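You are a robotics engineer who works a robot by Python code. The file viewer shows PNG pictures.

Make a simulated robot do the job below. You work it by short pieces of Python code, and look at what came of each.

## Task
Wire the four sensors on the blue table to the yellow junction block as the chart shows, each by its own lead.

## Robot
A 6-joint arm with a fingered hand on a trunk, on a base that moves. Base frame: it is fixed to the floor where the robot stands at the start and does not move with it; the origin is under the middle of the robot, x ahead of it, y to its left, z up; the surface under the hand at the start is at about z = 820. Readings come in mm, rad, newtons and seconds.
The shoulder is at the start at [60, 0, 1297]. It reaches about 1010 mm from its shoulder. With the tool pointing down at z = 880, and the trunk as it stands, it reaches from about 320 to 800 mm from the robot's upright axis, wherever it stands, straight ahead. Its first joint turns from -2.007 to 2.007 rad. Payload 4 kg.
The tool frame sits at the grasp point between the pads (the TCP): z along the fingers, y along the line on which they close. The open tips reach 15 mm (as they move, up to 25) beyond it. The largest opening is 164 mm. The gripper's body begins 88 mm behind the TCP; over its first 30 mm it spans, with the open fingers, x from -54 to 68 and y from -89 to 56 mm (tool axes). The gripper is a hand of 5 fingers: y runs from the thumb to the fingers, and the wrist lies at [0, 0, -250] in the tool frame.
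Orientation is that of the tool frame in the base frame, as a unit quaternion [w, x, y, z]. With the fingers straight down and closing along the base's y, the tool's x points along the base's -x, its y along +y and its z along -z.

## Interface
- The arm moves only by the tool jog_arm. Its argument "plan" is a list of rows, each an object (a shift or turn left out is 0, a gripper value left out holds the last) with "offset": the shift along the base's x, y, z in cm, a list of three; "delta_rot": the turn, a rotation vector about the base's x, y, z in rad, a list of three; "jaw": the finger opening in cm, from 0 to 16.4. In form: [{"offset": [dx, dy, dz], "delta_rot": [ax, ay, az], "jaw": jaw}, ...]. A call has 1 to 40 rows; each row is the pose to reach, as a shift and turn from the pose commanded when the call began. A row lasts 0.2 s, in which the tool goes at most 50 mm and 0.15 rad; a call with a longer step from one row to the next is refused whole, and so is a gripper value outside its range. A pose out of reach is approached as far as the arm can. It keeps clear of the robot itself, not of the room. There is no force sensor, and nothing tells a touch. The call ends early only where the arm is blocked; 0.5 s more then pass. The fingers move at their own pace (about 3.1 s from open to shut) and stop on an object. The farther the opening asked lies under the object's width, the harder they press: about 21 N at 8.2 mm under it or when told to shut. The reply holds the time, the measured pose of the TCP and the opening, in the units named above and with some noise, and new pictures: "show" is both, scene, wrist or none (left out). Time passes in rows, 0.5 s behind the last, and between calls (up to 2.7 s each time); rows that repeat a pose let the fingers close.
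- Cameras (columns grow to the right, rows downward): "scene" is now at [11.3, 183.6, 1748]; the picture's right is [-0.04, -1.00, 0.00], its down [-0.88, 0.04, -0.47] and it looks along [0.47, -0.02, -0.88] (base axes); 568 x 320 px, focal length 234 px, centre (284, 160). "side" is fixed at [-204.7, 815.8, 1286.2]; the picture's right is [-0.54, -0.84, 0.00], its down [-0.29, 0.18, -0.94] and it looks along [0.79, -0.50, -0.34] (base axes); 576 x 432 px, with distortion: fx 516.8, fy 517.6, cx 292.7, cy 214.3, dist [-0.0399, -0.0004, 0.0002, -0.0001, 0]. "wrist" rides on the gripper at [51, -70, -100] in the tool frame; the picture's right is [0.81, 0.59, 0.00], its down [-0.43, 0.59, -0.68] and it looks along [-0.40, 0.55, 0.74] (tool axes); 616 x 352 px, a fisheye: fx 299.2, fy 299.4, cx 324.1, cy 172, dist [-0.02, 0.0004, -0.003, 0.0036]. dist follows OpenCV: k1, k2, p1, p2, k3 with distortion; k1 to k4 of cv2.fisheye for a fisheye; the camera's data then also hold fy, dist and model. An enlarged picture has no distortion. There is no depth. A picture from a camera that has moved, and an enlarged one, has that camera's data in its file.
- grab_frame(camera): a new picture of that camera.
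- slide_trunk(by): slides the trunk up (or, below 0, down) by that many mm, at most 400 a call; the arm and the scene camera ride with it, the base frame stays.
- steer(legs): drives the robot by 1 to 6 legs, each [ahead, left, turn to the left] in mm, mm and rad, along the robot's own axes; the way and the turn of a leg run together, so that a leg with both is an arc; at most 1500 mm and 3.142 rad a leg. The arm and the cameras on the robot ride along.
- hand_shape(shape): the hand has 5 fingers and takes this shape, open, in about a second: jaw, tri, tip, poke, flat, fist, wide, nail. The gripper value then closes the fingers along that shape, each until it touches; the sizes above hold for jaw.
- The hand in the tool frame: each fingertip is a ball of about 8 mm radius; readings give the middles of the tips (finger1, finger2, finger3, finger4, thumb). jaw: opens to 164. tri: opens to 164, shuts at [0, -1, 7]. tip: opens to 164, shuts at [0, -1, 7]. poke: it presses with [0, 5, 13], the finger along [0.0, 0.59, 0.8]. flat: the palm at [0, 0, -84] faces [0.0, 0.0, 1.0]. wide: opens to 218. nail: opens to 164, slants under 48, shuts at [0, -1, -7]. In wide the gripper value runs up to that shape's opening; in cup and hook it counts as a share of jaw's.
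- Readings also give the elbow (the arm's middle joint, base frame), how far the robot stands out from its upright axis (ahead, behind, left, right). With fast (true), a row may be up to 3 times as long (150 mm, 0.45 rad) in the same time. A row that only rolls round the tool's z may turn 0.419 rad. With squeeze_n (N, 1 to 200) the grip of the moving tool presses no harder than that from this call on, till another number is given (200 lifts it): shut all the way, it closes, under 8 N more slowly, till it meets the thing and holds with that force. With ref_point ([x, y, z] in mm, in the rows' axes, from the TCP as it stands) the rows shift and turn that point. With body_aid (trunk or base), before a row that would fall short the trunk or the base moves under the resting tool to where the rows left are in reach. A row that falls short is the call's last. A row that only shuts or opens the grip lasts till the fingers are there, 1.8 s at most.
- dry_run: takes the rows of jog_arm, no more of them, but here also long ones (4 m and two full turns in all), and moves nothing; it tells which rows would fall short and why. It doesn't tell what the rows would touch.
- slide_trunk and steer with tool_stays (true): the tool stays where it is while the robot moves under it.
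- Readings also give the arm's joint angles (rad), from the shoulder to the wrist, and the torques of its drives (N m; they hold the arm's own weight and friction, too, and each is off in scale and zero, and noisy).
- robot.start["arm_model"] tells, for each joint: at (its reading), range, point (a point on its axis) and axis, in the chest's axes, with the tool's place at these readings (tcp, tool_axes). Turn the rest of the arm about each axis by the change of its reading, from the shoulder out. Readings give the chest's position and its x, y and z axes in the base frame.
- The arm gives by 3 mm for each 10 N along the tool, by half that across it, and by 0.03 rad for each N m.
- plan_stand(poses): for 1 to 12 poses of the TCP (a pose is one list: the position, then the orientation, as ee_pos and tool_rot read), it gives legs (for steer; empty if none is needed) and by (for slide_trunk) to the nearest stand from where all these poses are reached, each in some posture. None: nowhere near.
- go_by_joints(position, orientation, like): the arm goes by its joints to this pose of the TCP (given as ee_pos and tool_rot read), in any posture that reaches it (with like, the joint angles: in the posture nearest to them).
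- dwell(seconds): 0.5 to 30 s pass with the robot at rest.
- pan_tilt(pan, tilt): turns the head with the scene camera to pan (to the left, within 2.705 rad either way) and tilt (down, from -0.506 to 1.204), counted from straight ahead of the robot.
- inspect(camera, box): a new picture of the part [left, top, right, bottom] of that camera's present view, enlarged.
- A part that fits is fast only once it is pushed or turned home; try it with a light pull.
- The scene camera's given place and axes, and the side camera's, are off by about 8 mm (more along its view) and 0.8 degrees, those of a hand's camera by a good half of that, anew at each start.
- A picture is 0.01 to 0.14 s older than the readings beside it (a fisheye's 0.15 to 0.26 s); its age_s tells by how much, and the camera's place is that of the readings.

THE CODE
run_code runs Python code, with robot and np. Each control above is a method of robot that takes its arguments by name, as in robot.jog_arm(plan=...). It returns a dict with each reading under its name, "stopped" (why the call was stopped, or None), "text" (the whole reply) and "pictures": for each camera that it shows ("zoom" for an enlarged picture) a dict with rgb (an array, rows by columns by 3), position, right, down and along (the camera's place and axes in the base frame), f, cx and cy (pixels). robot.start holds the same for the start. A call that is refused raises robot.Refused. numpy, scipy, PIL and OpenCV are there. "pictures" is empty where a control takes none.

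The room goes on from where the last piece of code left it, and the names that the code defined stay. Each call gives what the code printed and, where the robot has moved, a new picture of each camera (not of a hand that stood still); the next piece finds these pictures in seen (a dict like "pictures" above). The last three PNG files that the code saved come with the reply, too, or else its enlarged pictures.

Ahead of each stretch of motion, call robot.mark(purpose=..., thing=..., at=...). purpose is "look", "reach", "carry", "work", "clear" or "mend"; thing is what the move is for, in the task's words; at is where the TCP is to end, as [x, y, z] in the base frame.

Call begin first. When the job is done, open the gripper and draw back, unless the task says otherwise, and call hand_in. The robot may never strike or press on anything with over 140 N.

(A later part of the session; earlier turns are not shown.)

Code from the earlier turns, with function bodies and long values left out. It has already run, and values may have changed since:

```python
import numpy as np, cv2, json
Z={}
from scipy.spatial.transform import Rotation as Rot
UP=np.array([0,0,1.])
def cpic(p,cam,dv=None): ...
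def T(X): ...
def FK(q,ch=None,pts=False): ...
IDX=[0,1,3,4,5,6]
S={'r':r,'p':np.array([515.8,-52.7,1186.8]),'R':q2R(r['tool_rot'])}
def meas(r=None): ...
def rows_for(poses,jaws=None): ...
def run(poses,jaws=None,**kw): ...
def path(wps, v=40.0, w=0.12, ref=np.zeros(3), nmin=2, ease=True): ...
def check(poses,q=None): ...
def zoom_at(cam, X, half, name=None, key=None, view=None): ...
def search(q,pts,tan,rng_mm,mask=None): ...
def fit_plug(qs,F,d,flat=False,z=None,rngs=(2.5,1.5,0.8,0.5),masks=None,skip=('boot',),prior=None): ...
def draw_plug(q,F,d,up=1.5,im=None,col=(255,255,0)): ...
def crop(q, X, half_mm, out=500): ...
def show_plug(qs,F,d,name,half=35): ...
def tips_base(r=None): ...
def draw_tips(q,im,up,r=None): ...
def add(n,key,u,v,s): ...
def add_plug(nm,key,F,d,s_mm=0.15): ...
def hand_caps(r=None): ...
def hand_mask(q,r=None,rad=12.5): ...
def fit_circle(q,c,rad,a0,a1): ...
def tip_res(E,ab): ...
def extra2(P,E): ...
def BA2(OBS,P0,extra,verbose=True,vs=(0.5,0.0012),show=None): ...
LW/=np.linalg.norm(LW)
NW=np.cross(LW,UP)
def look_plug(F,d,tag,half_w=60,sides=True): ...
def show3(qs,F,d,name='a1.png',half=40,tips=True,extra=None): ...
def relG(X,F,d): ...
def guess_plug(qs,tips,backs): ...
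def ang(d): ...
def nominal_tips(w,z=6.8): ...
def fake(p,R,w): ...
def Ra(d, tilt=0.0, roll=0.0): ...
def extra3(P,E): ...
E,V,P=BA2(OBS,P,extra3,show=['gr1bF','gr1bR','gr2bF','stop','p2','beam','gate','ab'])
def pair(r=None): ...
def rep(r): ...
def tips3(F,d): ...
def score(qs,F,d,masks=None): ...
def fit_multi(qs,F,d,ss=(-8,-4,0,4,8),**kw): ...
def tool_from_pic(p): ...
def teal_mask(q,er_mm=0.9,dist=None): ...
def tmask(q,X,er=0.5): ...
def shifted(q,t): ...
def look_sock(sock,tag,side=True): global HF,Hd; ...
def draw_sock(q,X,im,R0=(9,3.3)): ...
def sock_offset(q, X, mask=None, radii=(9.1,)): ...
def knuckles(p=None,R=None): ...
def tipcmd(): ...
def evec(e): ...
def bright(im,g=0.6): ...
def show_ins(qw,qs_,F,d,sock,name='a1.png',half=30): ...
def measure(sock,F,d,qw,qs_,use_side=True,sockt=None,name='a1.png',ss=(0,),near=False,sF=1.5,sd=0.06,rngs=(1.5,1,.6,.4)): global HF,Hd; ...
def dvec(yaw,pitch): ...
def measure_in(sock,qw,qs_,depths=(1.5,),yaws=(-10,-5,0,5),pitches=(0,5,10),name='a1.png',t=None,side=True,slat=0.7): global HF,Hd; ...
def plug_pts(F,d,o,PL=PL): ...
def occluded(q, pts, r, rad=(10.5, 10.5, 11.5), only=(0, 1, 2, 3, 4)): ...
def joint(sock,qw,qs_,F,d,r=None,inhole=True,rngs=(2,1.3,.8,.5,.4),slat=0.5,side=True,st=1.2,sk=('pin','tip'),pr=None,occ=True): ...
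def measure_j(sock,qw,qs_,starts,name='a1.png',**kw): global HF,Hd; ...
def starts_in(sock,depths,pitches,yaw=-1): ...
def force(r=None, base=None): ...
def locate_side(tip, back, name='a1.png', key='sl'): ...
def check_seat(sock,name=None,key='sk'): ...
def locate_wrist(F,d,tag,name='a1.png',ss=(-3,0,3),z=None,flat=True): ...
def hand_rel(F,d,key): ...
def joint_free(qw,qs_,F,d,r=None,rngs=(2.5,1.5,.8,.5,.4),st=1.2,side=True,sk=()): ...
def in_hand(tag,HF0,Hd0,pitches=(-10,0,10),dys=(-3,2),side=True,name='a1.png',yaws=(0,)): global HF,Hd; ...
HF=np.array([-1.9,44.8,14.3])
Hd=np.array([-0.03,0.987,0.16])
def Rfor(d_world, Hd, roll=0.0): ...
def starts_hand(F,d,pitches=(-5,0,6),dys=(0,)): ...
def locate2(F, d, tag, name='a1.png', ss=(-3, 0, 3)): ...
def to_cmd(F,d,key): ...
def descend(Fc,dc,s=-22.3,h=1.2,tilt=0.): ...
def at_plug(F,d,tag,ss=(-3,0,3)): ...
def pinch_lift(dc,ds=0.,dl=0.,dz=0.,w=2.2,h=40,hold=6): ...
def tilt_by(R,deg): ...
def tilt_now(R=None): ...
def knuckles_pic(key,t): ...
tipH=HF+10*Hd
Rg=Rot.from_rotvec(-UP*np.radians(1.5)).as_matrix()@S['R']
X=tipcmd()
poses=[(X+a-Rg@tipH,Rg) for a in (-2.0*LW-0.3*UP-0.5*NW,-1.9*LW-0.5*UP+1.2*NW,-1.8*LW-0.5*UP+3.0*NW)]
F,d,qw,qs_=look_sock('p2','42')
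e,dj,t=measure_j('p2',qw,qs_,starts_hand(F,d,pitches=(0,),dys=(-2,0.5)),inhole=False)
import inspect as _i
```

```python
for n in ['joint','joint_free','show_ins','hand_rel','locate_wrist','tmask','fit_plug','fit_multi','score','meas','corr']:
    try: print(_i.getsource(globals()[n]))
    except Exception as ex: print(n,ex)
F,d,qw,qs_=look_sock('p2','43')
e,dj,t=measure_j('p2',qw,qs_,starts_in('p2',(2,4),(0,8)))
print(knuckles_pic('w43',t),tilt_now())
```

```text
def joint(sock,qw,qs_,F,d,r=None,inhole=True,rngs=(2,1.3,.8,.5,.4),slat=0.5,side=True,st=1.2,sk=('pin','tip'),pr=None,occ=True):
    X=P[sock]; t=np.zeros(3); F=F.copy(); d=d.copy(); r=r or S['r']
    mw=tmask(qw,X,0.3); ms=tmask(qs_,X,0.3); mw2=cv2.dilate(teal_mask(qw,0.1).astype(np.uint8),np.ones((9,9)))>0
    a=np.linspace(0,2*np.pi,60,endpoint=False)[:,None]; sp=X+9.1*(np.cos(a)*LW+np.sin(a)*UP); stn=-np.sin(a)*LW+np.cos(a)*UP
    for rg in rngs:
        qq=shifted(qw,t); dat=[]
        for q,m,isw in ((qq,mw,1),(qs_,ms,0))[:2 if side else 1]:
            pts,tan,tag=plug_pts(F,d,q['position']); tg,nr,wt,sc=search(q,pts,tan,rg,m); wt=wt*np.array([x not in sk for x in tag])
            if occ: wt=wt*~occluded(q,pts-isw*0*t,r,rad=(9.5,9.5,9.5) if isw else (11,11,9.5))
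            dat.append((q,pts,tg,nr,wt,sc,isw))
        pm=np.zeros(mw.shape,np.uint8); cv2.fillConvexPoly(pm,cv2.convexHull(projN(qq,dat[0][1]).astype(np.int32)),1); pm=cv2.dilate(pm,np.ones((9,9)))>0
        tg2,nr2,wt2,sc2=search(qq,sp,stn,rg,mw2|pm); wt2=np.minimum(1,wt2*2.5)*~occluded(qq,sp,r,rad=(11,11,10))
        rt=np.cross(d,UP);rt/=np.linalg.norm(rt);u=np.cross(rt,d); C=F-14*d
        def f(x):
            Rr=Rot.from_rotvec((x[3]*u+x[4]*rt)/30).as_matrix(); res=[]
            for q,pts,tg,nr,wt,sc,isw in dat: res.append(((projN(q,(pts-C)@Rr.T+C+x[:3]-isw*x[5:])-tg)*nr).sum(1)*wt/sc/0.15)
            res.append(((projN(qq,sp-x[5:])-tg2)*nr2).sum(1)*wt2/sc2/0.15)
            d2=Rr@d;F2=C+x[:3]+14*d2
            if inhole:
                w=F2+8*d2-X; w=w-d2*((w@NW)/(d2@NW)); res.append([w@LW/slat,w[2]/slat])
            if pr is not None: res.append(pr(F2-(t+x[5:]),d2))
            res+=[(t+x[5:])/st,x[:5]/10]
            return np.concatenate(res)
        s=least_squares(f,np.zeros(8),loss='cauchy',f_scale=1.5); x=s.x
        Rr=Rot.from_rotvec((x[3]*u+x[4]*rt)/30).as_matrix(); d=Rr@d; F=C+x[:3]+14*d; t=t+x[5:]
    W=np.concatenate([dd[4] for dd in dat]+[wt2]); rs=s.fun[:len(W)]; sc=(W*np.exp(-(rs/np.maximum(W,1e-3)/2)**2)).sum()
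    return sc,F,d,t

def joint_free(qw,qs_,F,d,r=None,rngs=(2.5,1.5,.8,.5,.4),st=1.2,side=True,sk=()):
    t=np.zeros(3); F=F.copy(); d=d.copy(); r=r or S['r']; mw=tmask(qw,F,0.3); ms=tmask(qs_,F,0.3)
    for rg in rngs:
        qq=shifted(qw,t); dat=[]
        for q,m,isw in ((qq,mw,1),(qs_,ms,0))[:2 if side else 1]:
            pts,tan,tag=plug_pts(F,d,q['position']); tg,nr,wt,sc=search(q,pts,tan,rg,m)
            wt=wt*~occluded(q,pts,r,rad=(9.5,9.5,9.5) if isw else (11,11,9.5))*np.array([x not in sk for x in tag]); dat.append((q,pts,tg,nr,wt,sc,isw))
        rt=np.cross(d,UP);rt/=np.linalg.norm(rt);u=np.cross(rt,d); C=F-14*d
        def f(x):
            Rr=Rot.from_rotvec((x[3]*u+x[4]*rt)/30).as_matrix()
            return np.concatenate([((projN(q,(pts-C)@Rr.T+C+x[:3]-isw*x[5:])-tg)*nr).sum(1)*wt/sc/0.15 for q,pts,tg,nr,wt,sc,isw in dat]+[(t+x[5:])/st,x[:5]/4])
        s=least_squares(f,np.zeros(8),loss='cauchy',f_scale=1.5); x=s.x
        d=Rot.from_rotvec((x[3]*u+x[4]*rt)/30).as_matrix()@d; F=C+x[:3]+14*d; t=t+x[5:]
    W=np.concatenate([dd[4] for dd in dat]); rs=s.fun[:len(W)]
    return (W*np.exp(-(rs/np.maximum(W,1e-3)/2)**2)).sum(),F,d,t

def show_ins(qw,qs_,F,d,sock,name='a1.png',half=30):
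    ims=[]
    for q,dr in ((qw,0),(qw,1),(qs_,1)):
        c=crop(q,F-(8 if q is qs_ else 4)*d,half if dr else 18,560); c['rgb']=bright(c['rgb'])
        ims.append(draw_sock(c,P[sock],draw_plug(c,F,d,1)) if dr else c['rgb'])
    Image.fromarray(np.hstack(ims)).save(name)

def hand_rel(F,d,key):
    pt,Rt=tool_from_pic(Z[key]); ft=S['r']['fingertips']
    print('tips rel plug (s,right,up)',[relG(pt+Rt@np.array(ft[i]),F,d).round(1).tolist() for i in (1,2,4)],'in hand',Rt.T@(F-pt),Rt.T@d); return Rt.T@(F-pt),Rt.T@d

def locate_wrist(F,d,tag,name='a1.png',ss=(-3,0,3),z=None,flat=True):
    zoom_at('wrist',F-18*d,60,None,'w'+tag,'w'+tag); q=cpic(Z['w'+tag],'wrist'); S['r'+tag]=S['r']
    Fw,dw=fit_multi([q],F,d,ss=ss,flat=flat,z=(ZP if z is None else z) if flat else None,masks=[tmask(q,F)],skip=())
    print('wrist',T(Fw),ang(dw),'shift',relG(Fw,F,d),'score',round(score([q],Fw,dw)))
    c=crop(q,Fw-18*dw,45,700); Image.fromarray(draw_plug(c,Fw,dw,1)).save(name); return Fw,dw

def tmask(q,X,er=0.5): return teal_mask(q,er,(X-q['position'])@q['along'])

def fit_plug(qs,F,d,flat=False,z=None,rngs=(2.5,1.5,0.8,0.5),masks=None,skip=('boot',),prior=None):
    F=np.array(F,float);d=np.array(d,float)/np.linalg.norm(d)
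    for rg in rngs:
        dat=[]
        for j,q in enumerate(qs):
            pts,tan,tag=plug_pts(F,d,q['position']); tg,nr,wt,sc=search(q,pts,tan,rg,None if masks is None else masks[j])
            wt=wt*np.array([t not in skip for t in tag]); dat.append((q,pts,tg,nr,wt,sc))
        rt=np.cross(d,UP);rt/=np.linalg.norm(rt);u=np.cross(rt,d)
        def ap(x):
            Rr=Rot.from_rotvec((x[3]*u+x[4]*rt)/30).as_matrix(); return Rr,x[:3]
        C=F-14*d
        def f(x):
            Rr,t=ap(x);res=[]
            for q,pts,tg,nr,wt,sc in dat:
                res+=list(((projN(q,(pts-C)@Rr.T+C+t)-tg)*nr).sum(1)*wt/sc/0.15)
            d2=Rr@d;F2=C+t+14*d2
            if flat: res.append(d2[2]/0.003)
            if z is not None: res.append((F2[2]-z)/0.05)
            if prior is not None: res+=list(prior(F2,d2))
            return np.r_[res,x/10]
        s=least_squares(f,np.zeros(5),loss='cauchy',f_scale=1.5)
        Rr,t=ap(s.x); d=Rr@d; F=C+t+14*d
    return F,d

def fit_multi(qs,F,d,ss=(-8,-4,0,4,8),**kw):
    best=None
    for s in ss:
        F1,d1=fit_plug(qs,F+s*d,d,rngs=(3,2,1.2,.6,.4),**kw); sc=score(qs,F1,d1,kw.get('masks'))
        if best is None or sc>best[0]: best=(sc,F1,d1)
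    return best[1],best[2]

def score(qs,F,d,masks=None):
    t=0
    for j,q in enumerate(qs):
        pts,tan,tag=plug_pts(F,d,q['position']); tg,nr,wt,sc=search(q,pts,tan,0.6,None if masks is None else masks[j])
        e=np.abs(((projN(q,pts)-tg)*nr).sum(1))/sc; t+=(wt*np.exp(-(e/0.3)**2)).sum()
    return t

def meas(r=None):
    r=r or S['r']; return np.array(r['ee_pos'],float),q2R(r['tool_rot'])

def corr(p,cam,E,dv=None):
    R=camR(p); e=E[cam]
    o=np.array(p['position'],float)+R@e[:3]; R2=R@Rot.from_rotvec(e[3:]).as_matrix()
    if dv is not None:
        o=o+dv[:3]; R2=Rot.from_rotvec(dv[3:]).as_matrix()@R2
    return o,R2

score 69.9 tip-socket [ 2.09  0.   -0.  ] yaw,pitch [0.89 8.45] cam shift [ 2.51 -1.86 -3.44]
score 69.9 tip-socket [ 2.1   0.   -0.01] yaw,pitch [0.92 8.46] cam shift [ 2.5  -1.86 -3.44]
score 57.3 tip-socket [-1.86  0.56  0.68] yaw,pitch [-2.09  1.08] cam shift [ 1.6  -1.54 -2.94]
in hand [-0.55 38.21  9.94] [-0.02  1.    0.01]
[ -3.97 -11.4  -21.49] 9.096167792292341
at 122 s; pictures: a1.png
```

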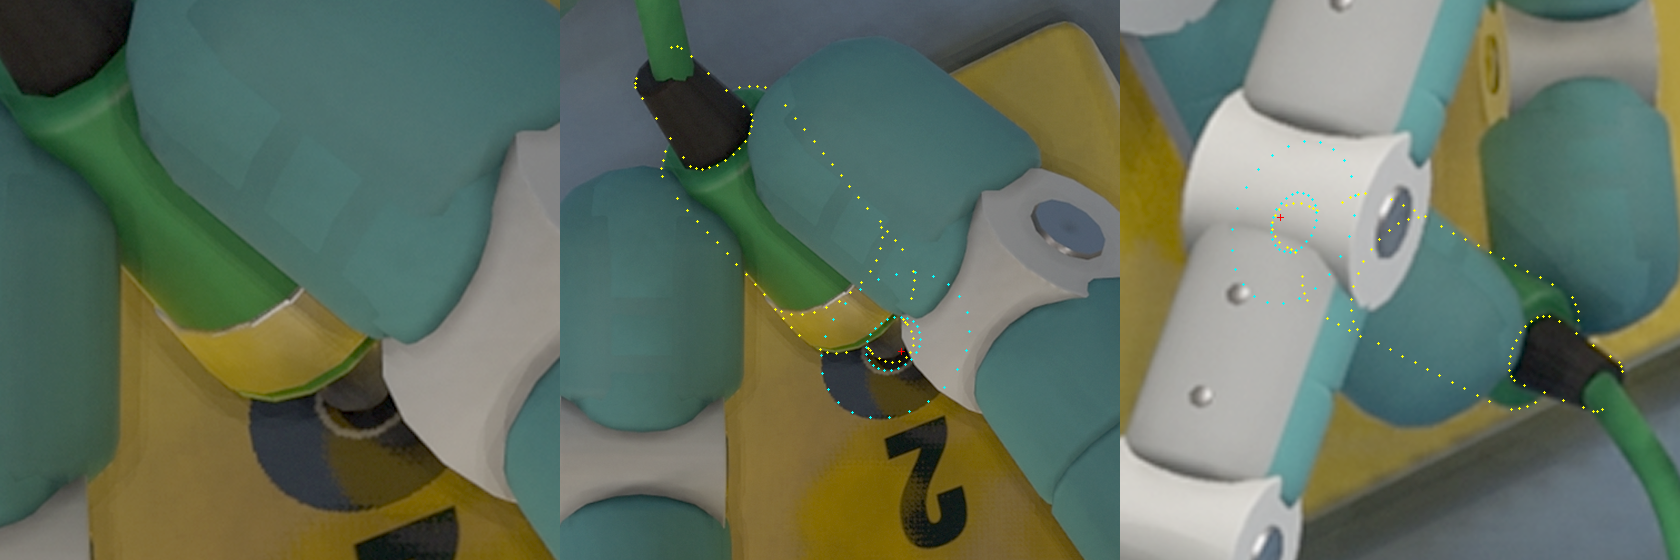

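```python
robot.mark(purpose='work',thing='green plug into port 2',at=(S['p']+10*NW).tolist())
ref=pair().copy(); X0=S['p']+S['R']@ref; R0=S['R']
poses=path([(X0+2.0*NW+1.0*UP,tilt_by(R0,2)),(X0+5.5*NW+4.0*UP,tilt_by(R0,10))],v=4,w=0.05,ref=ref)
print(len(poses),knuckles(*poses[-1]))
r=run(poses)
```

```text
5 [ -9.13 -10.66 -17.42]
t 123.6 stopped None tcp(T) [-44.73  61.36 871.4 ] err [-1.03 -1.22 -0.69] rot err mrad [-1.33  6.58 -3.46] w 21.8
  q [-0.69  0.88  0.    1.25 -0.16  0.7   0.41] tq [  2.66 -25.77   0.06 -11.96  -0.56  -1.65   0.06] chest z 1099.0
  tips f2,f3,th [[11.0, 13.9, 6.2], [-10.9, 14.8, 7.3], [-0.2, -18.9, 7.0]]
at 124 s; pictures: scene, wrist, side
```

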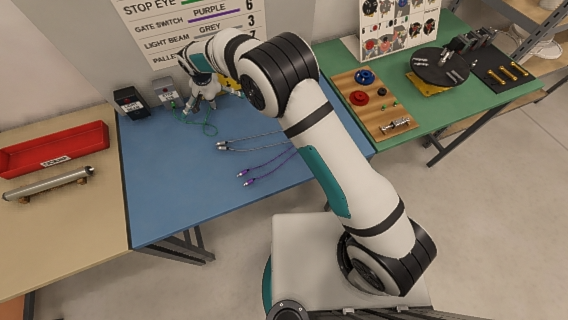

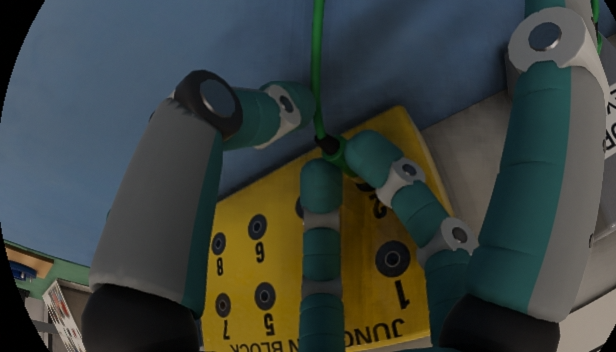

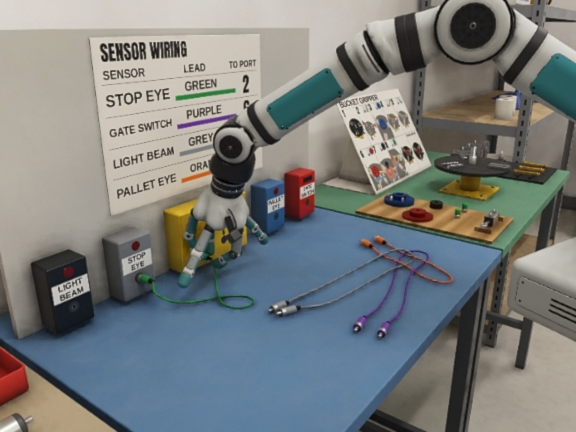

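```python
F,d,qw,qs_=look_sock('p2','44')
e,dj,t=measure_j('p2',qw,qs_,starts_in('p2',(3,5,8),(-2,3,8)))
print(knuckles_pic('w44',t),tilt_now())
```

```text
score 81.9 tip-socket [ 4.84 -0.03  0.17] yaw,pitch [2.57 4.75] cam shift [ 2.05 -0.17  0.44]
score 81.5 tip-socket [4.92 0.03 0.16] yaw,pitch [2.77 4.75] cam shift [ 2.22 -0.24  0.35]
score 63.6 tip-socket [4.55 0.21 0.9 ] yaw,pitch [2.59 5.6 ] cam shift [-0.39 -0.78 -0.38]
in hand [-0.65 34.62 17.89] [0.02 0.97 0.24]
[ -8.93 -10.68 -17.53] 19.09616779229234
at 124 s; pictures: a1.png
```

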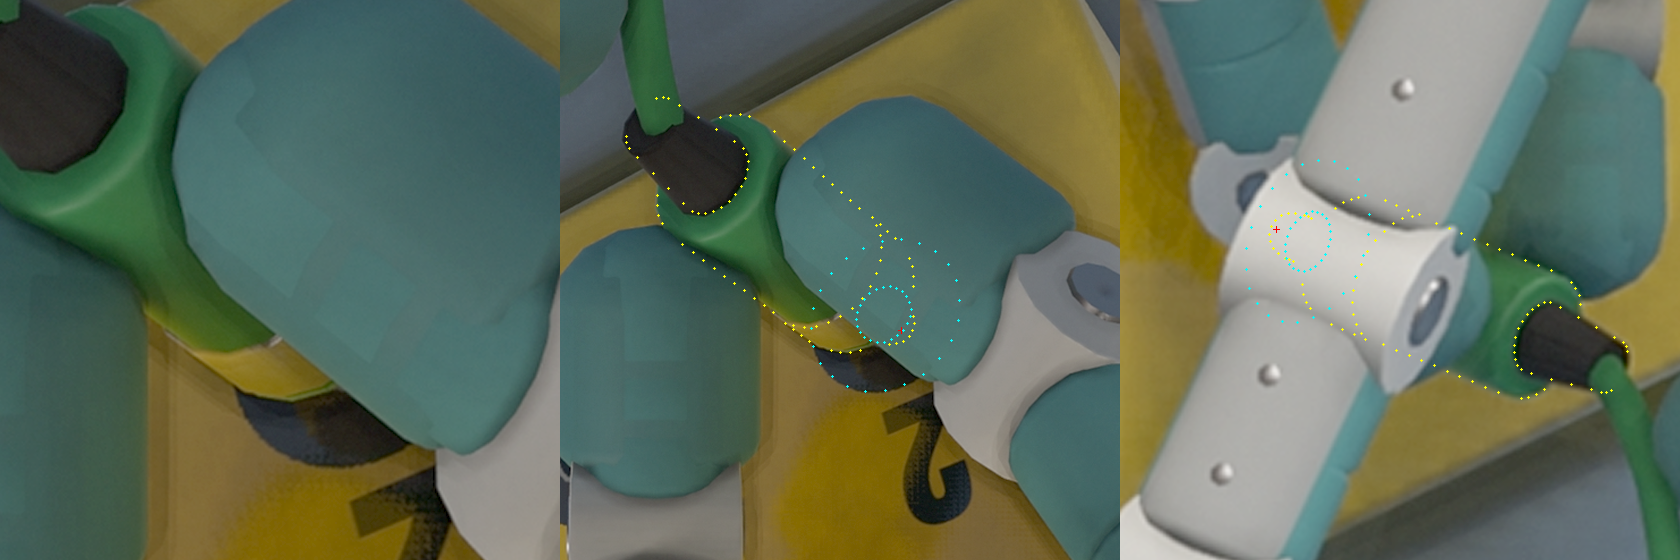

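```python
ref=pair().copy(); X0=S['p']+S['R']@ref; R0=S['R']
poses=path([(X0+2.5*NW+1.5*UP+1.0*LW,tilt_by(R0,1)),(X0+11*NW+2.0*UP+1.0*LW,tilt_by(R0,2))],v=3.5,w=0.05,ref=ref)
print(len(poses),knuckles(*poses[-1]))
r=run(poses)
```

```text
5 [ 0.05 -0.33 -6.41]
t 125.4 stopped None tcp(T) [-35.72  61.99 872.5 ] err [-2.97 -1.59 -1.03] rot err mrad [-5.31  8.67 -0.02] w 21.6
  q [-0.69  0.9   0.    1.23 -0.18  0.68  0.42] tq [  4.37 -25.27   0.17 -13.84  -0.9   -2.13  -0.01] chest z 1098.6
  tips f2,f3,th [[12.1, 16.2, 7.0], [-10.9, 14.8, 7.3], [-0.1, -19.6, 7.2]]
at 125 s; pictures: scene, wrist, side
```

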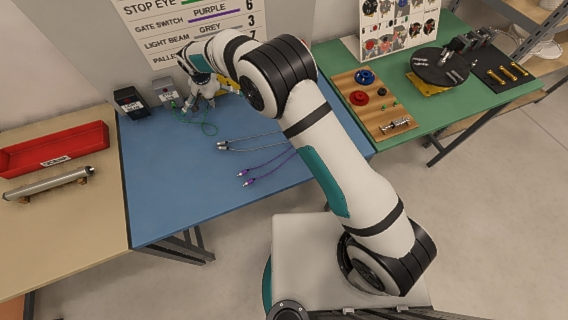

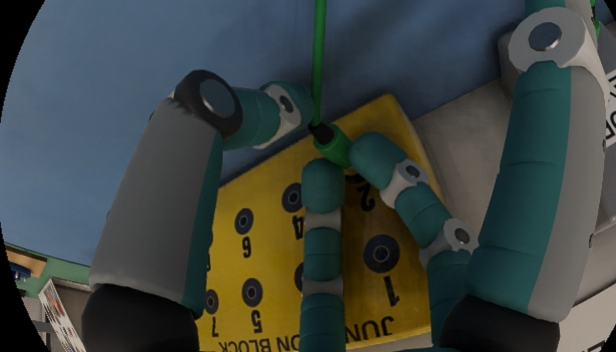

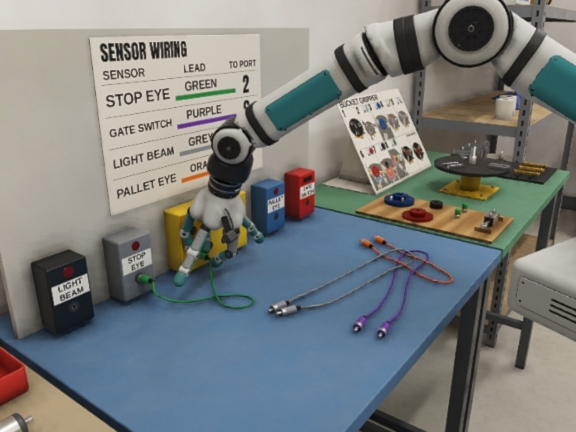

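```python
F,d,qw,qs_=look_sock('p2','45')
e,dj,t=measure_j('p2',qw,qs_,starts_in('p2',(5,8,10),(-2,3,7)))
print(knuckles_pic('w45',t),tilt_now())
```

```text
score 97.5 tip-socket [5.11 0.12 0.4 ] yaw,pitch [-2.17  3.22] cam shift [ 1.1   0.64 -1.34]
score 97.2 tip-socket [5.11 0.15 0.41] yaw,pitch [-2.14  3.24] cam shift [ 1.09  0.65 -1.33]
score 97.1 tip-socket [5.11 0.13 0.42] yaw,pitch [-2.15  3.27] cam shift [ 1.12  0.63 -1.35]
in hand [-1.25 25.26 16.65] [-0.07  0.95  0.3 ]
[-1.23 -1.6  -7.61] 21.09616779229234
at 125 s; pictures: a1.png
```

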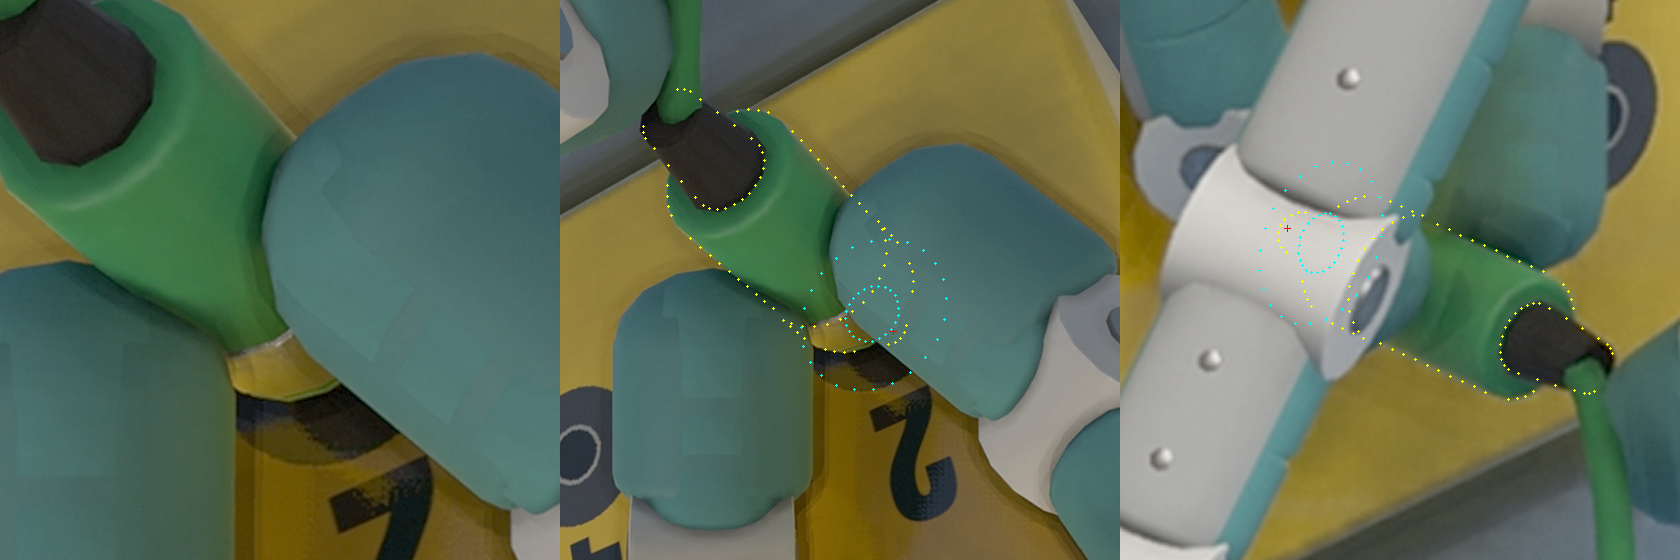

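```python
def pref(j): return np.array([0,15.3+(j-2.2)*4.05,6.8])
def at_pinch(X,R,j): return (X-R@pref(j),R)
NLZ=np.array([NW,LW,UP])
pt,Rt=tool_from_pic(Z['w45']); Fn=P['p2']+evec(e)-10*dj
off=(pt+t)-S['p']; print('true-cmd',NLZ@off)
Xtrue=pt+t+Rt@pair(); print('pair rel plug',relG(Xtrue,Fn,dj))
R0=S['R']; X0=S['p']+R0@pref(2.2); print('cmd pair rel plug',relG(X0,Fn,dj))
R1=tilt_by(R0,2)
bias=np.array([1.5,-0.6,-0.7])  # true minus command when unloaded (N,L,Z)
Xg=P['p2']+(5.1-10-20.5)*NW-1.5*UP-evec(bias)
print(NLZ@(Xg-X0))
seq=[(X0-3*NW,R0,None),(X0-5*NW,R0,None),(X0-5.5*NW,tilt_by(R0,.7),2.6),(X0-6*NW,tilt_by(R0,1.4),3.0),(X0-7*NW,R1,3.5),(0.5*(X0-7*NW)+0.5*Xg+1.5*UP,R1,4.0),(Xg,R1,4.0)]
poses=[at_pinch(X,R,j or 2.2) for X,R,j in seq]
robot.mark(purpose='work',thing='green plug into port 2',at=poses[-1][0].tolist())
r=run(poses,[j for _,_,j in seq])
```

```text
true-cmd [-1.75 -0.   -1.23]
pair rel plug [-12.24  -1.12   6.15]
cmd pair rel plug [-10.67  -0.6    7.72]
[-10.98  -0.92  -7.75]
t 127.3 stopped None tcp(T) [-49.88  61.61 864.5 ] err [ 0.57 -0.83  2.15] rot err mrad [-1.95  0.07  6.23] w 43.5
  q [-0.7   0.85  0.    1.36 -0.25  0.57  0.49] tq [  0.75 -21.6    0.18  -9.06   0.02  -0.13   0.01] chest z 1099.2
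  tips f2,f3,th [[11.5, 24.9, 4.6], [-12.0, 27.3, 6.0], [0.1, -27.6, 7.7]]
at 127 s; pictures: scene, wrist, side
```

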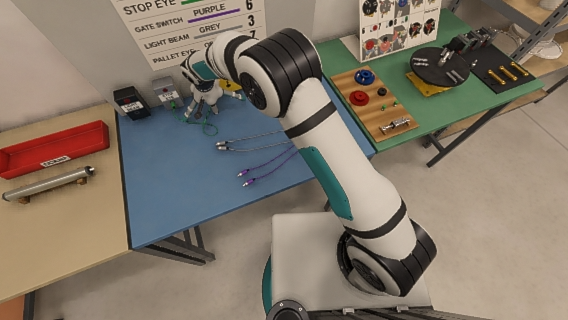

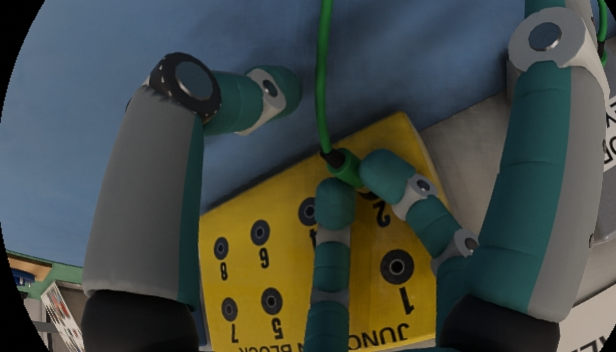

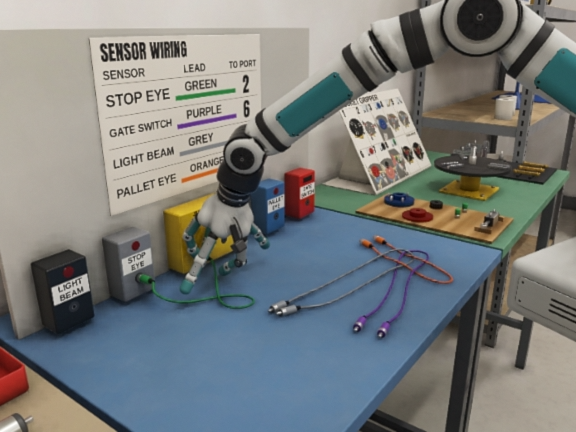

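```python
def look2(sock,tag):
    X=P[sock]
    zoom_at('wrist',X-13*NW,68,None,'w'+tag,'w'+tag); zoom_at('side',X-8*NW,48,None,'s'+tag); S['r'+tag]=S['r']
    return cpic(Z['w'+tag],'wrist'),cpic(Z['s'+tag],'side')
def in_sock(sock,tag,depths=(3,5),pitches=(-2,4,10)):
    qw,qs_=look2(sock,tag); e,dj,t=measure_j(sock,qw,qs_,starts_in(sock,depths,pitches))
    pt,Rt=tool_from_pic(Z['w'+tag]); Fn=P[sock]+evec(e)-10*dj; ft=np.array(S['r']['fingertips'])
    print('tips rel plug',[relG(pt+t+Rt@ft[i],Fn,dj).round(1).tolist() for i in (1,2,4)],'knuckles',knuckles_pic('w'+tag,t),'tilt',round(tilt_now(),1),'true-cmd',NLZ@(pt+t-S['p']),'force',round((S['r']['joint torques'][0]-1.5)/0.35,1))
    return Fn,dj,pt+t-S['p']
Fn,dj,off=in_sock('p2','46')
```

```text
score 54.2 tip-socket [ 4.78 -0.15  0.09] yaw,pitch [2.76 5.73] cam shift [0.22 0.52 0.83]
score 45.7 tip-socket [ 4.81 -0.94 -2.2 ] yaw,pitch [2.19 3.33] cam shift [ 2.93 -1.02 -1.91]
score 36.4 tip-socket [ 7.24  1.14 -0.18] yaw,pitch [ 1.41 -2.48] cam shift [ 4.7  -1.01 -0.8 ]
in hand [-2.23 40.34 16.86] [0.02 0.95 0.3 ]
tips rel plug [[-18.2, -14.2, 6.8], [-15.8, 9.4, 6.7], [-67.5, -3.2, -11.6]] knuckles [ -9.76  -6.3  -11.63] tilt 23.1 true-cmd [1.41 0.36 2.11] force -2.1
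at 127 s; pictures: a1.png
```

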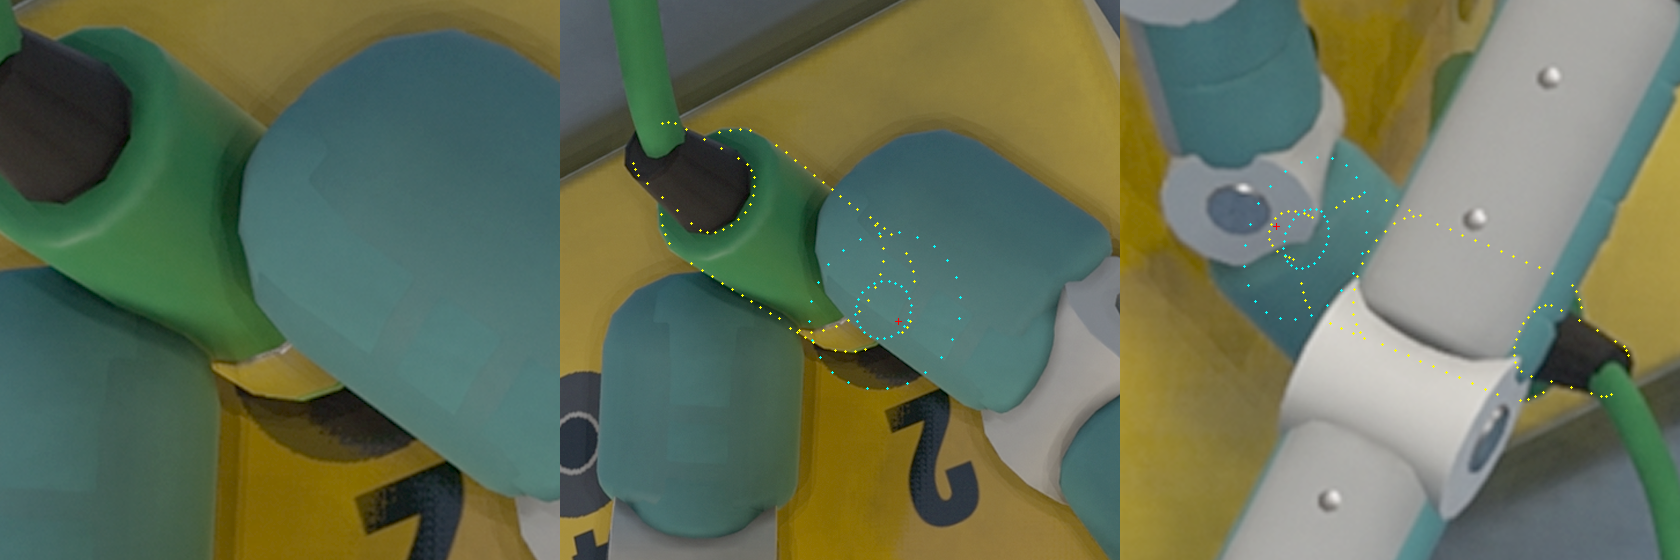

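```python
for k,v in S.items():
    if k.startswith('r') and isinstance(v,dict) and v.get('shape')=='tri': print(k,v['time_s'],v['width'],[v['fingertips'][i] for i in (1,2,4)])
r=robot.grab_frame(camera='wrist'); print(r['text'])
```

```text
r 127.3 43.5 [[11.5, 24.9, 4.6], [-12.0, 27.3, 6.0], [0.1, -27.6, 7.7]]
r9 35.5 43.3 [[18.3, 23.9, 5.7], [-16.6, 24.3, 6.8], [-0.4, -30.4, 7.2]]
r10 37.4 30.3 [[13.9, 19.1, 7.4], [-14.1, 18.1, 7.7], [0.2, -23.2, 6.2]]
r11 39.1 24.5 [[12.9, 19.0, 7.6], [-12.8, 19.5, 7.7], [-0.1, -21.9, 8.0]]
r12 41.0 21.4 [[11.3, 15.3, 7.0], [-10.8, 15.7, 7.3], [-0.1, -19.2, 6.9]]
r14 45.3 23.0 [[13.2, 18.3, 7.6], [-12.7, 18.4, 7.2], [0.1, -19.7, 6.7]]
r15 47.0 22.1 [[13.1, 14.5, 7.2], [-12.9, 15.3, 6.2], [0.1, -19.7, 6.7]]
r16 52.2 22.2 [[11.7, 15.3, 6.9], [-10.9, 14.2, 5.9], [0.1, -19.7, 6.7]]
r17 54.7 21.4 [[11.9, 16.3, 7.3], [-10.9, 15.3, 7.1], [0.1, -19.7, 6.7]]
r18 56.5 21.8 [[10.9, 15.4, 5.7], [-10.8, 13.7, 6.0], [0.1, -19.7, 6.7]]
r19 57.9 21.3 [[11.2, 16.0, 6.9], [-10.3, 15.2, 7.2], [0.1, -19.7, 6.7]]
r20 59.1 22.6 [[10.8, 13.9, 5.9], [-10.8, 13.1, 5.1], [0.2, -19.5, 6.8]]
r21 61.0 22.6 [[11.0, 16.6, 6.8], [-10.6, 16.8, 7.3], [-0.2, -19.7, 6.7]]
r22 62.1 21.5 [[11.4, 13.5, 5.9], [-11.1, 13.8, 5.7], [0.5, -19.8, 7.4]]
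r23 64.0 21.3 [[11.5, 15.5, 6.4], [-10.8, 15.6, 7.3], [0.6, -17.5, 6.9]]
r24 68.4 22.3 [[11.3, 13.2, 4.9], [-10.6, 10.9, 5.0], [0.1, -20.9, 7.0]]
r25 70.0 22.7 [[11.0, 15.7, 6.3], [-11.8, 16.4, 6.8], [-0.1, -20.3, 6.8]]
r26 71.3 22.5 [[9.7, 17.2, 5.9], [-10.0, 15.8, 6.4], [-0.1, -20.3, 6.8]]
r27 72.9 22.7 [[10.5, 16.3, 7.3], [-10.5, 15.2, 6.4], [-0.1, -18.9, 5.8]]
r28 73.6 22.9 [[10.5, 16.3, 7.3], [-10.5, 15.2, 6.4], [-0.1, -20.2, 6.5]]
r29 78.3 23.9 [[13.1, 18.2, 7.0], [-12.5, 15.3, 6.6], [-0.1, -20.2, 6.5]]
r30 79.6 23.3 [[11.3, 13.3, 5.5], [-11.9, 9.3, 3.8], [-0.1, -20.2, 6.5]]
r31 85.6 20.4 [[12.5, 16.6, 7.7], [-12.2, 17.0, 8.3], [-0.3, -18.1, 6.9]]
r32 93.3 36.6 [[14.7, 20.8, 6.0], [-14.5, 21.0, 7.3], [0.7, -25.8, 6.9]]
r33 94.9 36.6 [[14.7, 20.8, 6.0], [-14.5, 21.0, 7.3], [0.7, -25.8, 6.9]]
r34 97.4 12.4 [[9.9, 8.2, 4.8], [-9.2, 7.1, 5.0], [-0.2, -6.4, 3.2]]
r35 98.8 12.7 [[10.1, 10.4, 6.2], [-8.8, 9.1, 5.3], [0.3, -9.2, 4.1]]
r36 104.5 12.3 [[8.1, 11.1, 7.1], [-8.2, 10.8, 6.4], [0.1, -14.0, 6.4]]
r37 109.2 42.5 [[16.3, 22.9, 6.1], [-17.1, 23.5, 6.3], [-0.5, -28.2, 6.1]]
r38 110.7 42.5 [[16.3, 22.9, 6.1], [-16.2, 22.7, 6.6], [-0.5, -28.2, 6.1]]
r39 114.0 21.3 [[12.2, 15.7, 7.3], [-11.6, 15.7, 6.1], [-0.2, -18.9, 7.0]]
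r40 120.2 22.1 [[12.2, 14.3, 6.8], [-12.1, 15.1, 6.5], [-0.2, -18.9, 7.0]]
r41 121.4 22.0 [[10.4, 14.6, 7.6], [-10.9, 16.3, 6.9], [-0.2, -18.9, 7.0]]
r42 122.1 21.4 [[11.3, 15.3, 5.9], [-10.9, 14.8, 7.3], [-0.2, -18.9, 7.0]]
r43 122.1 21.4 [[11.3, 15.3, 5.9], [-10.9, 14.8, 7.3], [-0.2, -18.9, 7.0]]
r44 123.6 21.8 [[11.0, 13.9, 6.2], [-10.9, 14.8, 7.3], [-0.2, -18.9, 7.0]]
r45 125.4 21.6 [[12.1, 16.2, 7.0], [-10.9, 14.8, 7.3], [-0.1, -19.6, 7.2]]
r46 127.3 43.5 [[11.5, 24.9, 4.6], [-12.0, 27.3, 6.0], [0.1, -27.6, 7.7]]
taken
at 127 s; pictures: none, as the robot has not moved
```

```python
p0=S['p'].copy(); R0=S['R']
poses=[(p0,R0),(p0-0.5*LW,R0),(p0-1.0*LW-1.5*UP-0.5*NW,R0)]
r=run(poses,[5.0,None,None])
```

```text
t 128.5 stopped None tcp(T) [-49.85  59.99 860.4 ] err [ 1.1  -1.45 -0.45] rot err mrad [-2.79  1.58  1.65] w 50.6
  q [-0.7   0.85  0.    1.36 -0.25  0.56  0.49] tq [  1.34 -22.17  -0.47  -9.53  -0.26  -0.62  -0.01] chest z 1099.1
  tips f2,f3,th [[19.1, 27.2, 6.1], [-18.2, 26.7, 5.9], [0.7, -32.5, 6.8]]
at 129 s; pictures: scene, wrist, side
```

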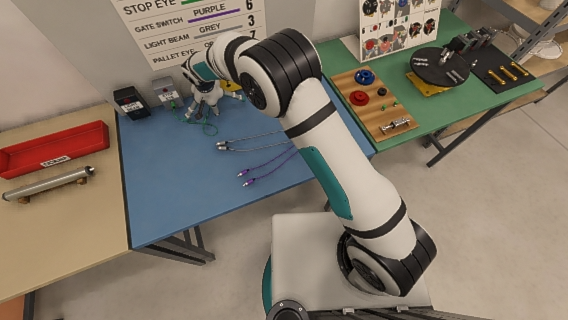

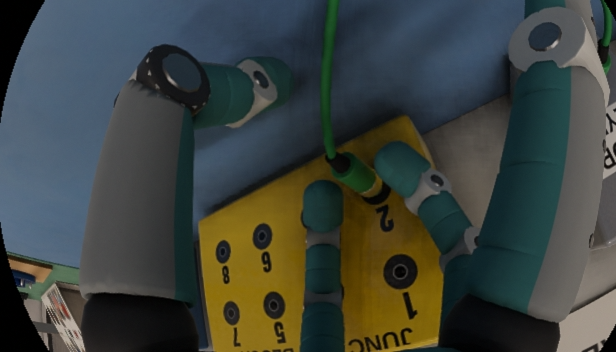

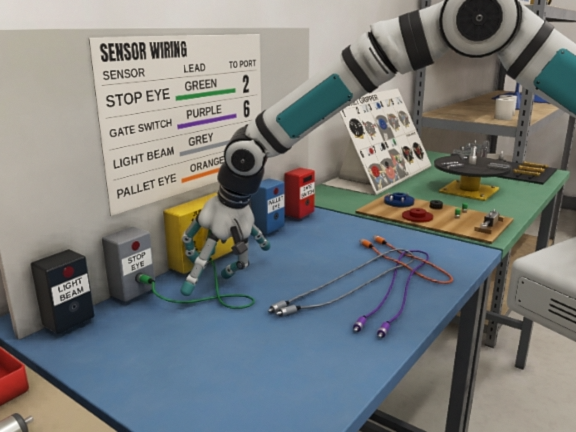

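```python
Fn,dj,off=in_sock('p2','47')
```

```text
score 90.4 tip-socket [4.4  0.18 0.25] yaw,pitch [2.6 5.8] cam shift [ 0.01 -0.18  1.66]
score 89.9 tip-socket [4.45 0.19 0.24] yaw,pitch [2.64 5.8 ] cam shift [ 0.04 -0.19  1.65]
score 81.5 tip-socket [ 7.71 -1.84 -3.06] yaw,pitch [2.56 5.32] cam shift [ 3.68 -2.3  -1.61]
in hand [-0.97 41.56 13.91] [0.01 0.96 0.29]
tips rel plug [[-15.7, -20.4, 2.9], [-16.8, 16.9, 3.6], [-72.8, -2.4, -15.0]] knuckles [ -9.95  -6.76 -12.34] tilt 23.1 true-cmd [1.6  0.45 0.75] force -0.5
at 129 s; pictures: a1.png
```

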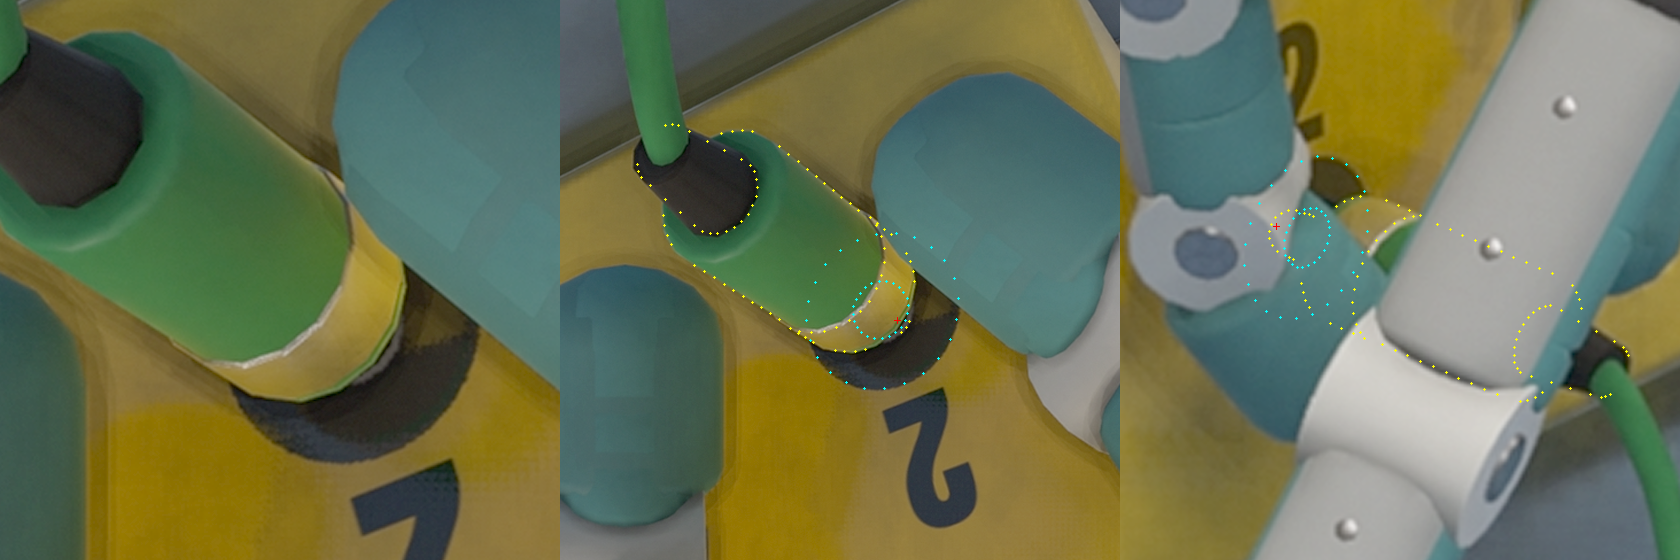

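```python
p0=S['p'].copy(); R0=S['R']
seq=[((0,-0.6,-1.4),4.2),((0,-0.8,-1.4),3.7),((1.5,-0.8,-1.0),3.3),((3.5,-0.8,0.2),2.9),((5.5,-0.8,1.4),2.5),((8,-0.8,2.6),1.8),((10.5,-0.8,3.3),None),((13,-0.8,3.6),None),((15.5,-0.8,3.6),None),((17.5,-0.8,3.6),None),((18.5,-0.8,3.6),None)]
poses=[(p0+evec(e_),R0) for e_,_ in seq]
robot.mark(purpose='work',thing='green plug into port 2',at=poses[-1][0].tolist())
r=run(poses,[j for _,j in seq])
```

```text
t 131.8 stopped None tcp(T) [-38.06  58.93 861.3 ] err [-5.61 -1.71 -3.15] rot err mrad [-7.68  4.84  0.95] w 24.9
  q [-0.69  0.89  0.    1.29 -0.23  0.61  0.45] tq [  4.04 -26.21   0.2  -14.86  -0.93  -3.06   0.01] chest z 1098.2
  tips f2,f3,th [[13.7, 6.1, 2.0], [-12.0, 5.9, 2.1], [-0.2, -10.2, 1.1]]
at 132 s; pictures: scene, wrist, side
```

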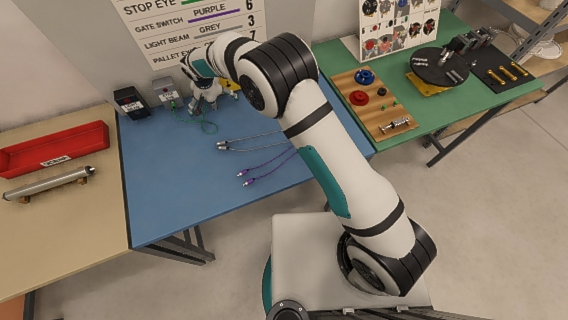

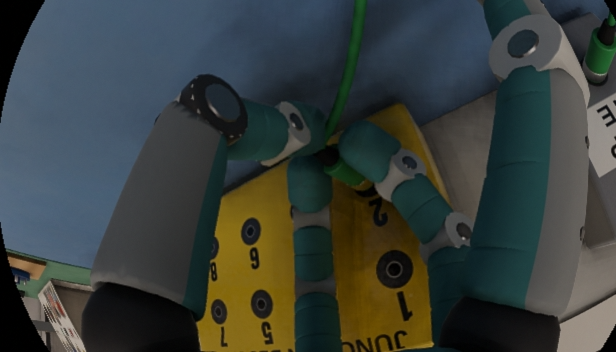

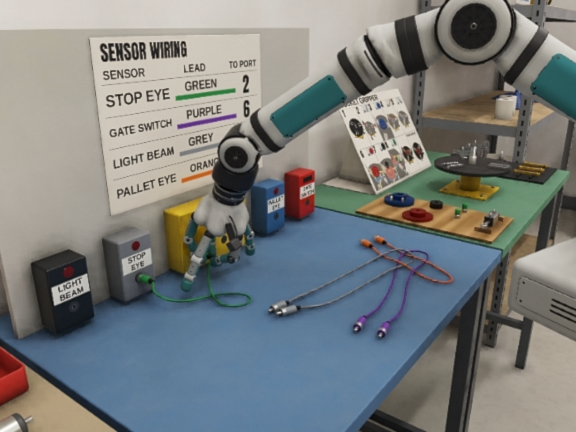

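```python
Fn,dj,off=in_sock('p2','48',depths=(5,7.5,10),pitches=(-3,1,5))
```

```text
score 53.3 tip-socket [ 7.38 -1.34 -0.78] yaw,pitch [3.13 3.74] cam shift [ 0.91 -0.32  0.87]
score 46.1 tip-socket [4.01 4.07 3.96] yaw,pitch [8.89 7.83] cam shift [ 1.78 -1.9  -1.46]
score 45.0 tip-socket [8.48 2.49 2.78] yaw,pitch [5.29 3.65] cam shift [ 7.83 -2.72 -1.82]
in hand [-1.1  32.87 12.32] [0.02 0.95 0.32]
tips rel plug [[-28.3, -15.5, 0.9], [-29.1, 10.2, 1.3], [-44.4, -1.8, -3.2]] knuckles [ -8.06 -12.18 -21.57] tilt 23.1 true-cmd [-5.35 -0.   -1.32] force 7.3
at 132 s; pictures: a1.png
```

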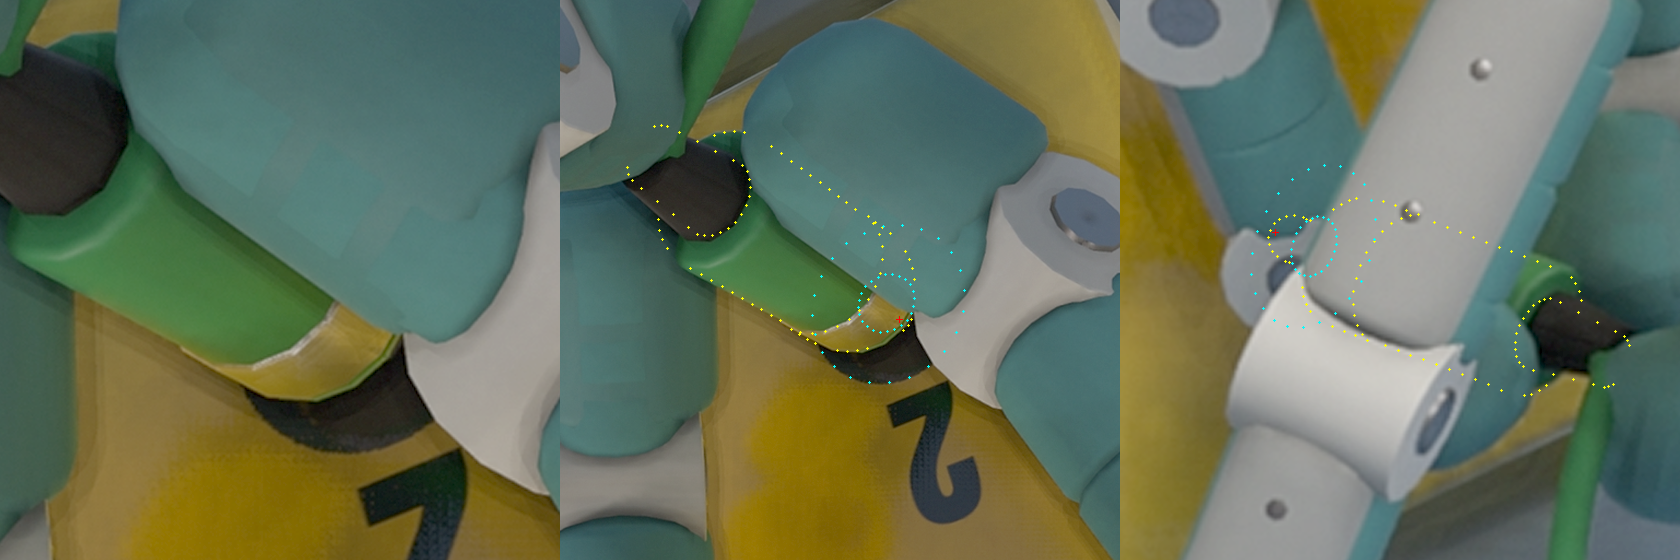

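```python
def wrench(r,r0,Xp=None):
    q=np.array(r['joint angles']); ch=np.array(r['chest position']); p,R=FK(q,ch); loc=np.array([0,10,6.]); X=p+R@loc
    J=[]
    for i in IDX:
        q2=q.copy(); q2[i]+=1e-5; p2,R2=FK(q2,ch); J.append((p2+R2@loc-X)/1e-5/1000)
    J=np.array(J); dt=(np.array(r['joint torques'])-np.array(r0['joint torques']))[IDX]; w=1/np.array([0.8,1.5,0.8,0.25,0.25,0.25])
    f=np.linalg.lstsq(J*w[:,None],dt*w,rcond=None)[0]; return NLZ@f,(dt-J@f).round(2)
for k in ('r44','r45','r46','r48'): print(k,*wrench(S[k],S['r47']))
qw,qs_=cpic(Z['w48'],'wrist'),cpic(Z['s48'],'side')
st=[(P['p2']+(dp-10)*dvec(y_,p_),dvec(y_,p_)) for dp in (5,6.5) for p_ in (-4,0,3) for y_ in (-2,2)]
e,dj,t=measure_j('p2',qw,qs_,st,slat=0.2,rngs=(1.5,1,.6,.4,.4))
```

```text
r44 [ 3.6  -0.52  3.06] [ 0.19 -0.58  0.32  0.08 -0.05  0.06]
r45 [ 6.98 -1.78  3.  ] [ 0.25  0.53 -0.42  0.13  0.05 -0.02]
r46 [-2.66  0.25  0.55] [ 0.15  0.41 -0.35  0.1   0.04  0.02]
r48 [11.09 -0.25  1.93] [ 0.19 -0.13  0.02  0.1  -0.01  0.01]
score 65.1 tip-socket [5.46 0.39 0.33] yaw,pitch [4.97 3.42] cam shift [ 1.09 -0.37  0.79]
score 41.5 tip-socket [5.3  0.34 0.35] yaw,pitch [4.   3.29] cam shift [ 0.99 -1.76 -1.13]
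score 35.7 tip-socket [9.66 1.57 1.17] yaw,pitch [9.63 5.71] cam shift [ 8.02 -4.76 -3.73]
in hand [ 0.41 31.47 10.37] [0.05 0.94 0.32]
at 132 s; pictures: a1.png
```

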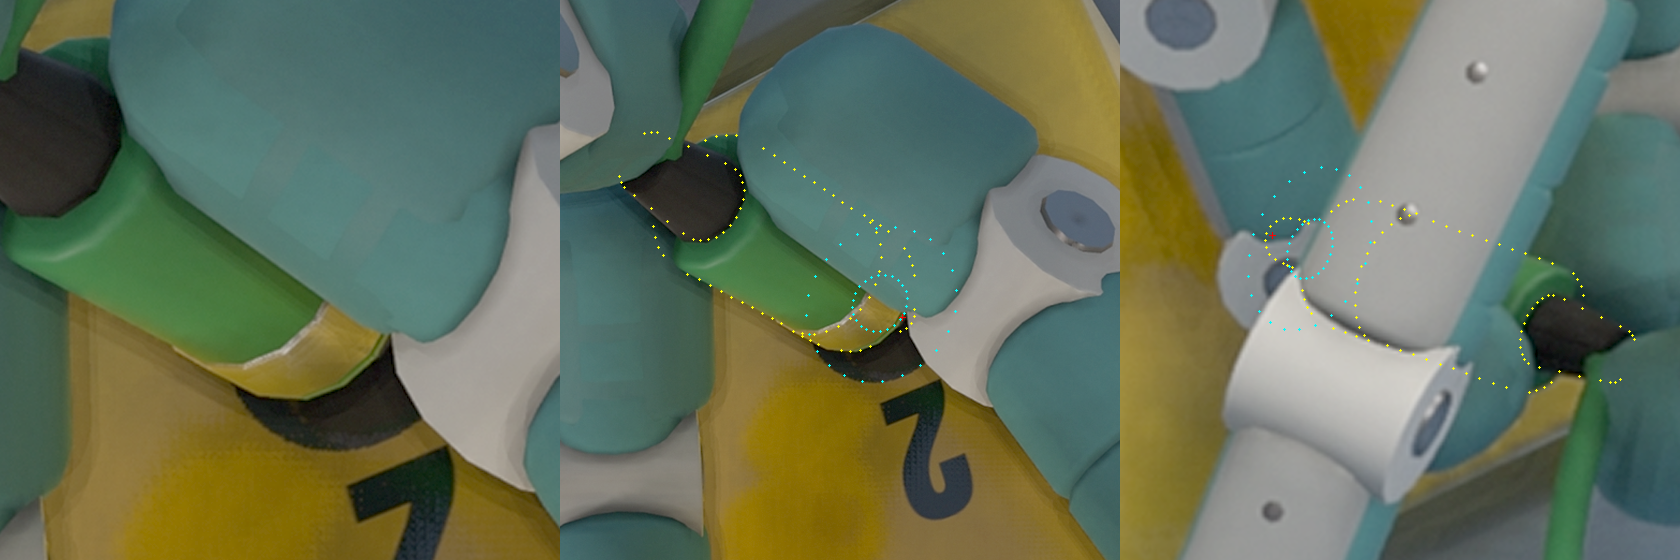

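```python
p0=S['p'].copy(); R0=S['R']
seq=[(1,1.8,0.5),(3,3.0,1.0),(5.5,3.0,1.0),(7.5,3.0,1.0),(8.5,3.0,1.0)]
poses=[(p0+evec(e_),R0) for e_ in seq]
r=run(poses); print(wrench(r,S['r47']))
```

```text
t 133.3 stopped None tcp(T) [-27.12  63.22 864.1 ] err [-3.17 -0.42 -1.35] rot err mrad [-4.42  2.66  1.42] w 20.6
  q [-0.69  0.91  0.    1.24 -0.22  0.62  0.45] tq [  3.55 -26.49   0.23 -13.56  -0.94  -2.9   -0.04] chest z 1098.1
  tips f2,f3,th [[13.0, 4.3, 3.2], [-10.6, 3.1, 2.4], [-0.2, -12.3, 3.3]]
(array([10.02, -0.04,  1.48]), array([ 0.06, -0.96,  0.64, -0.  , -0.09, -0.03]))
at 133 s; pictures: scene, wrist, side
```

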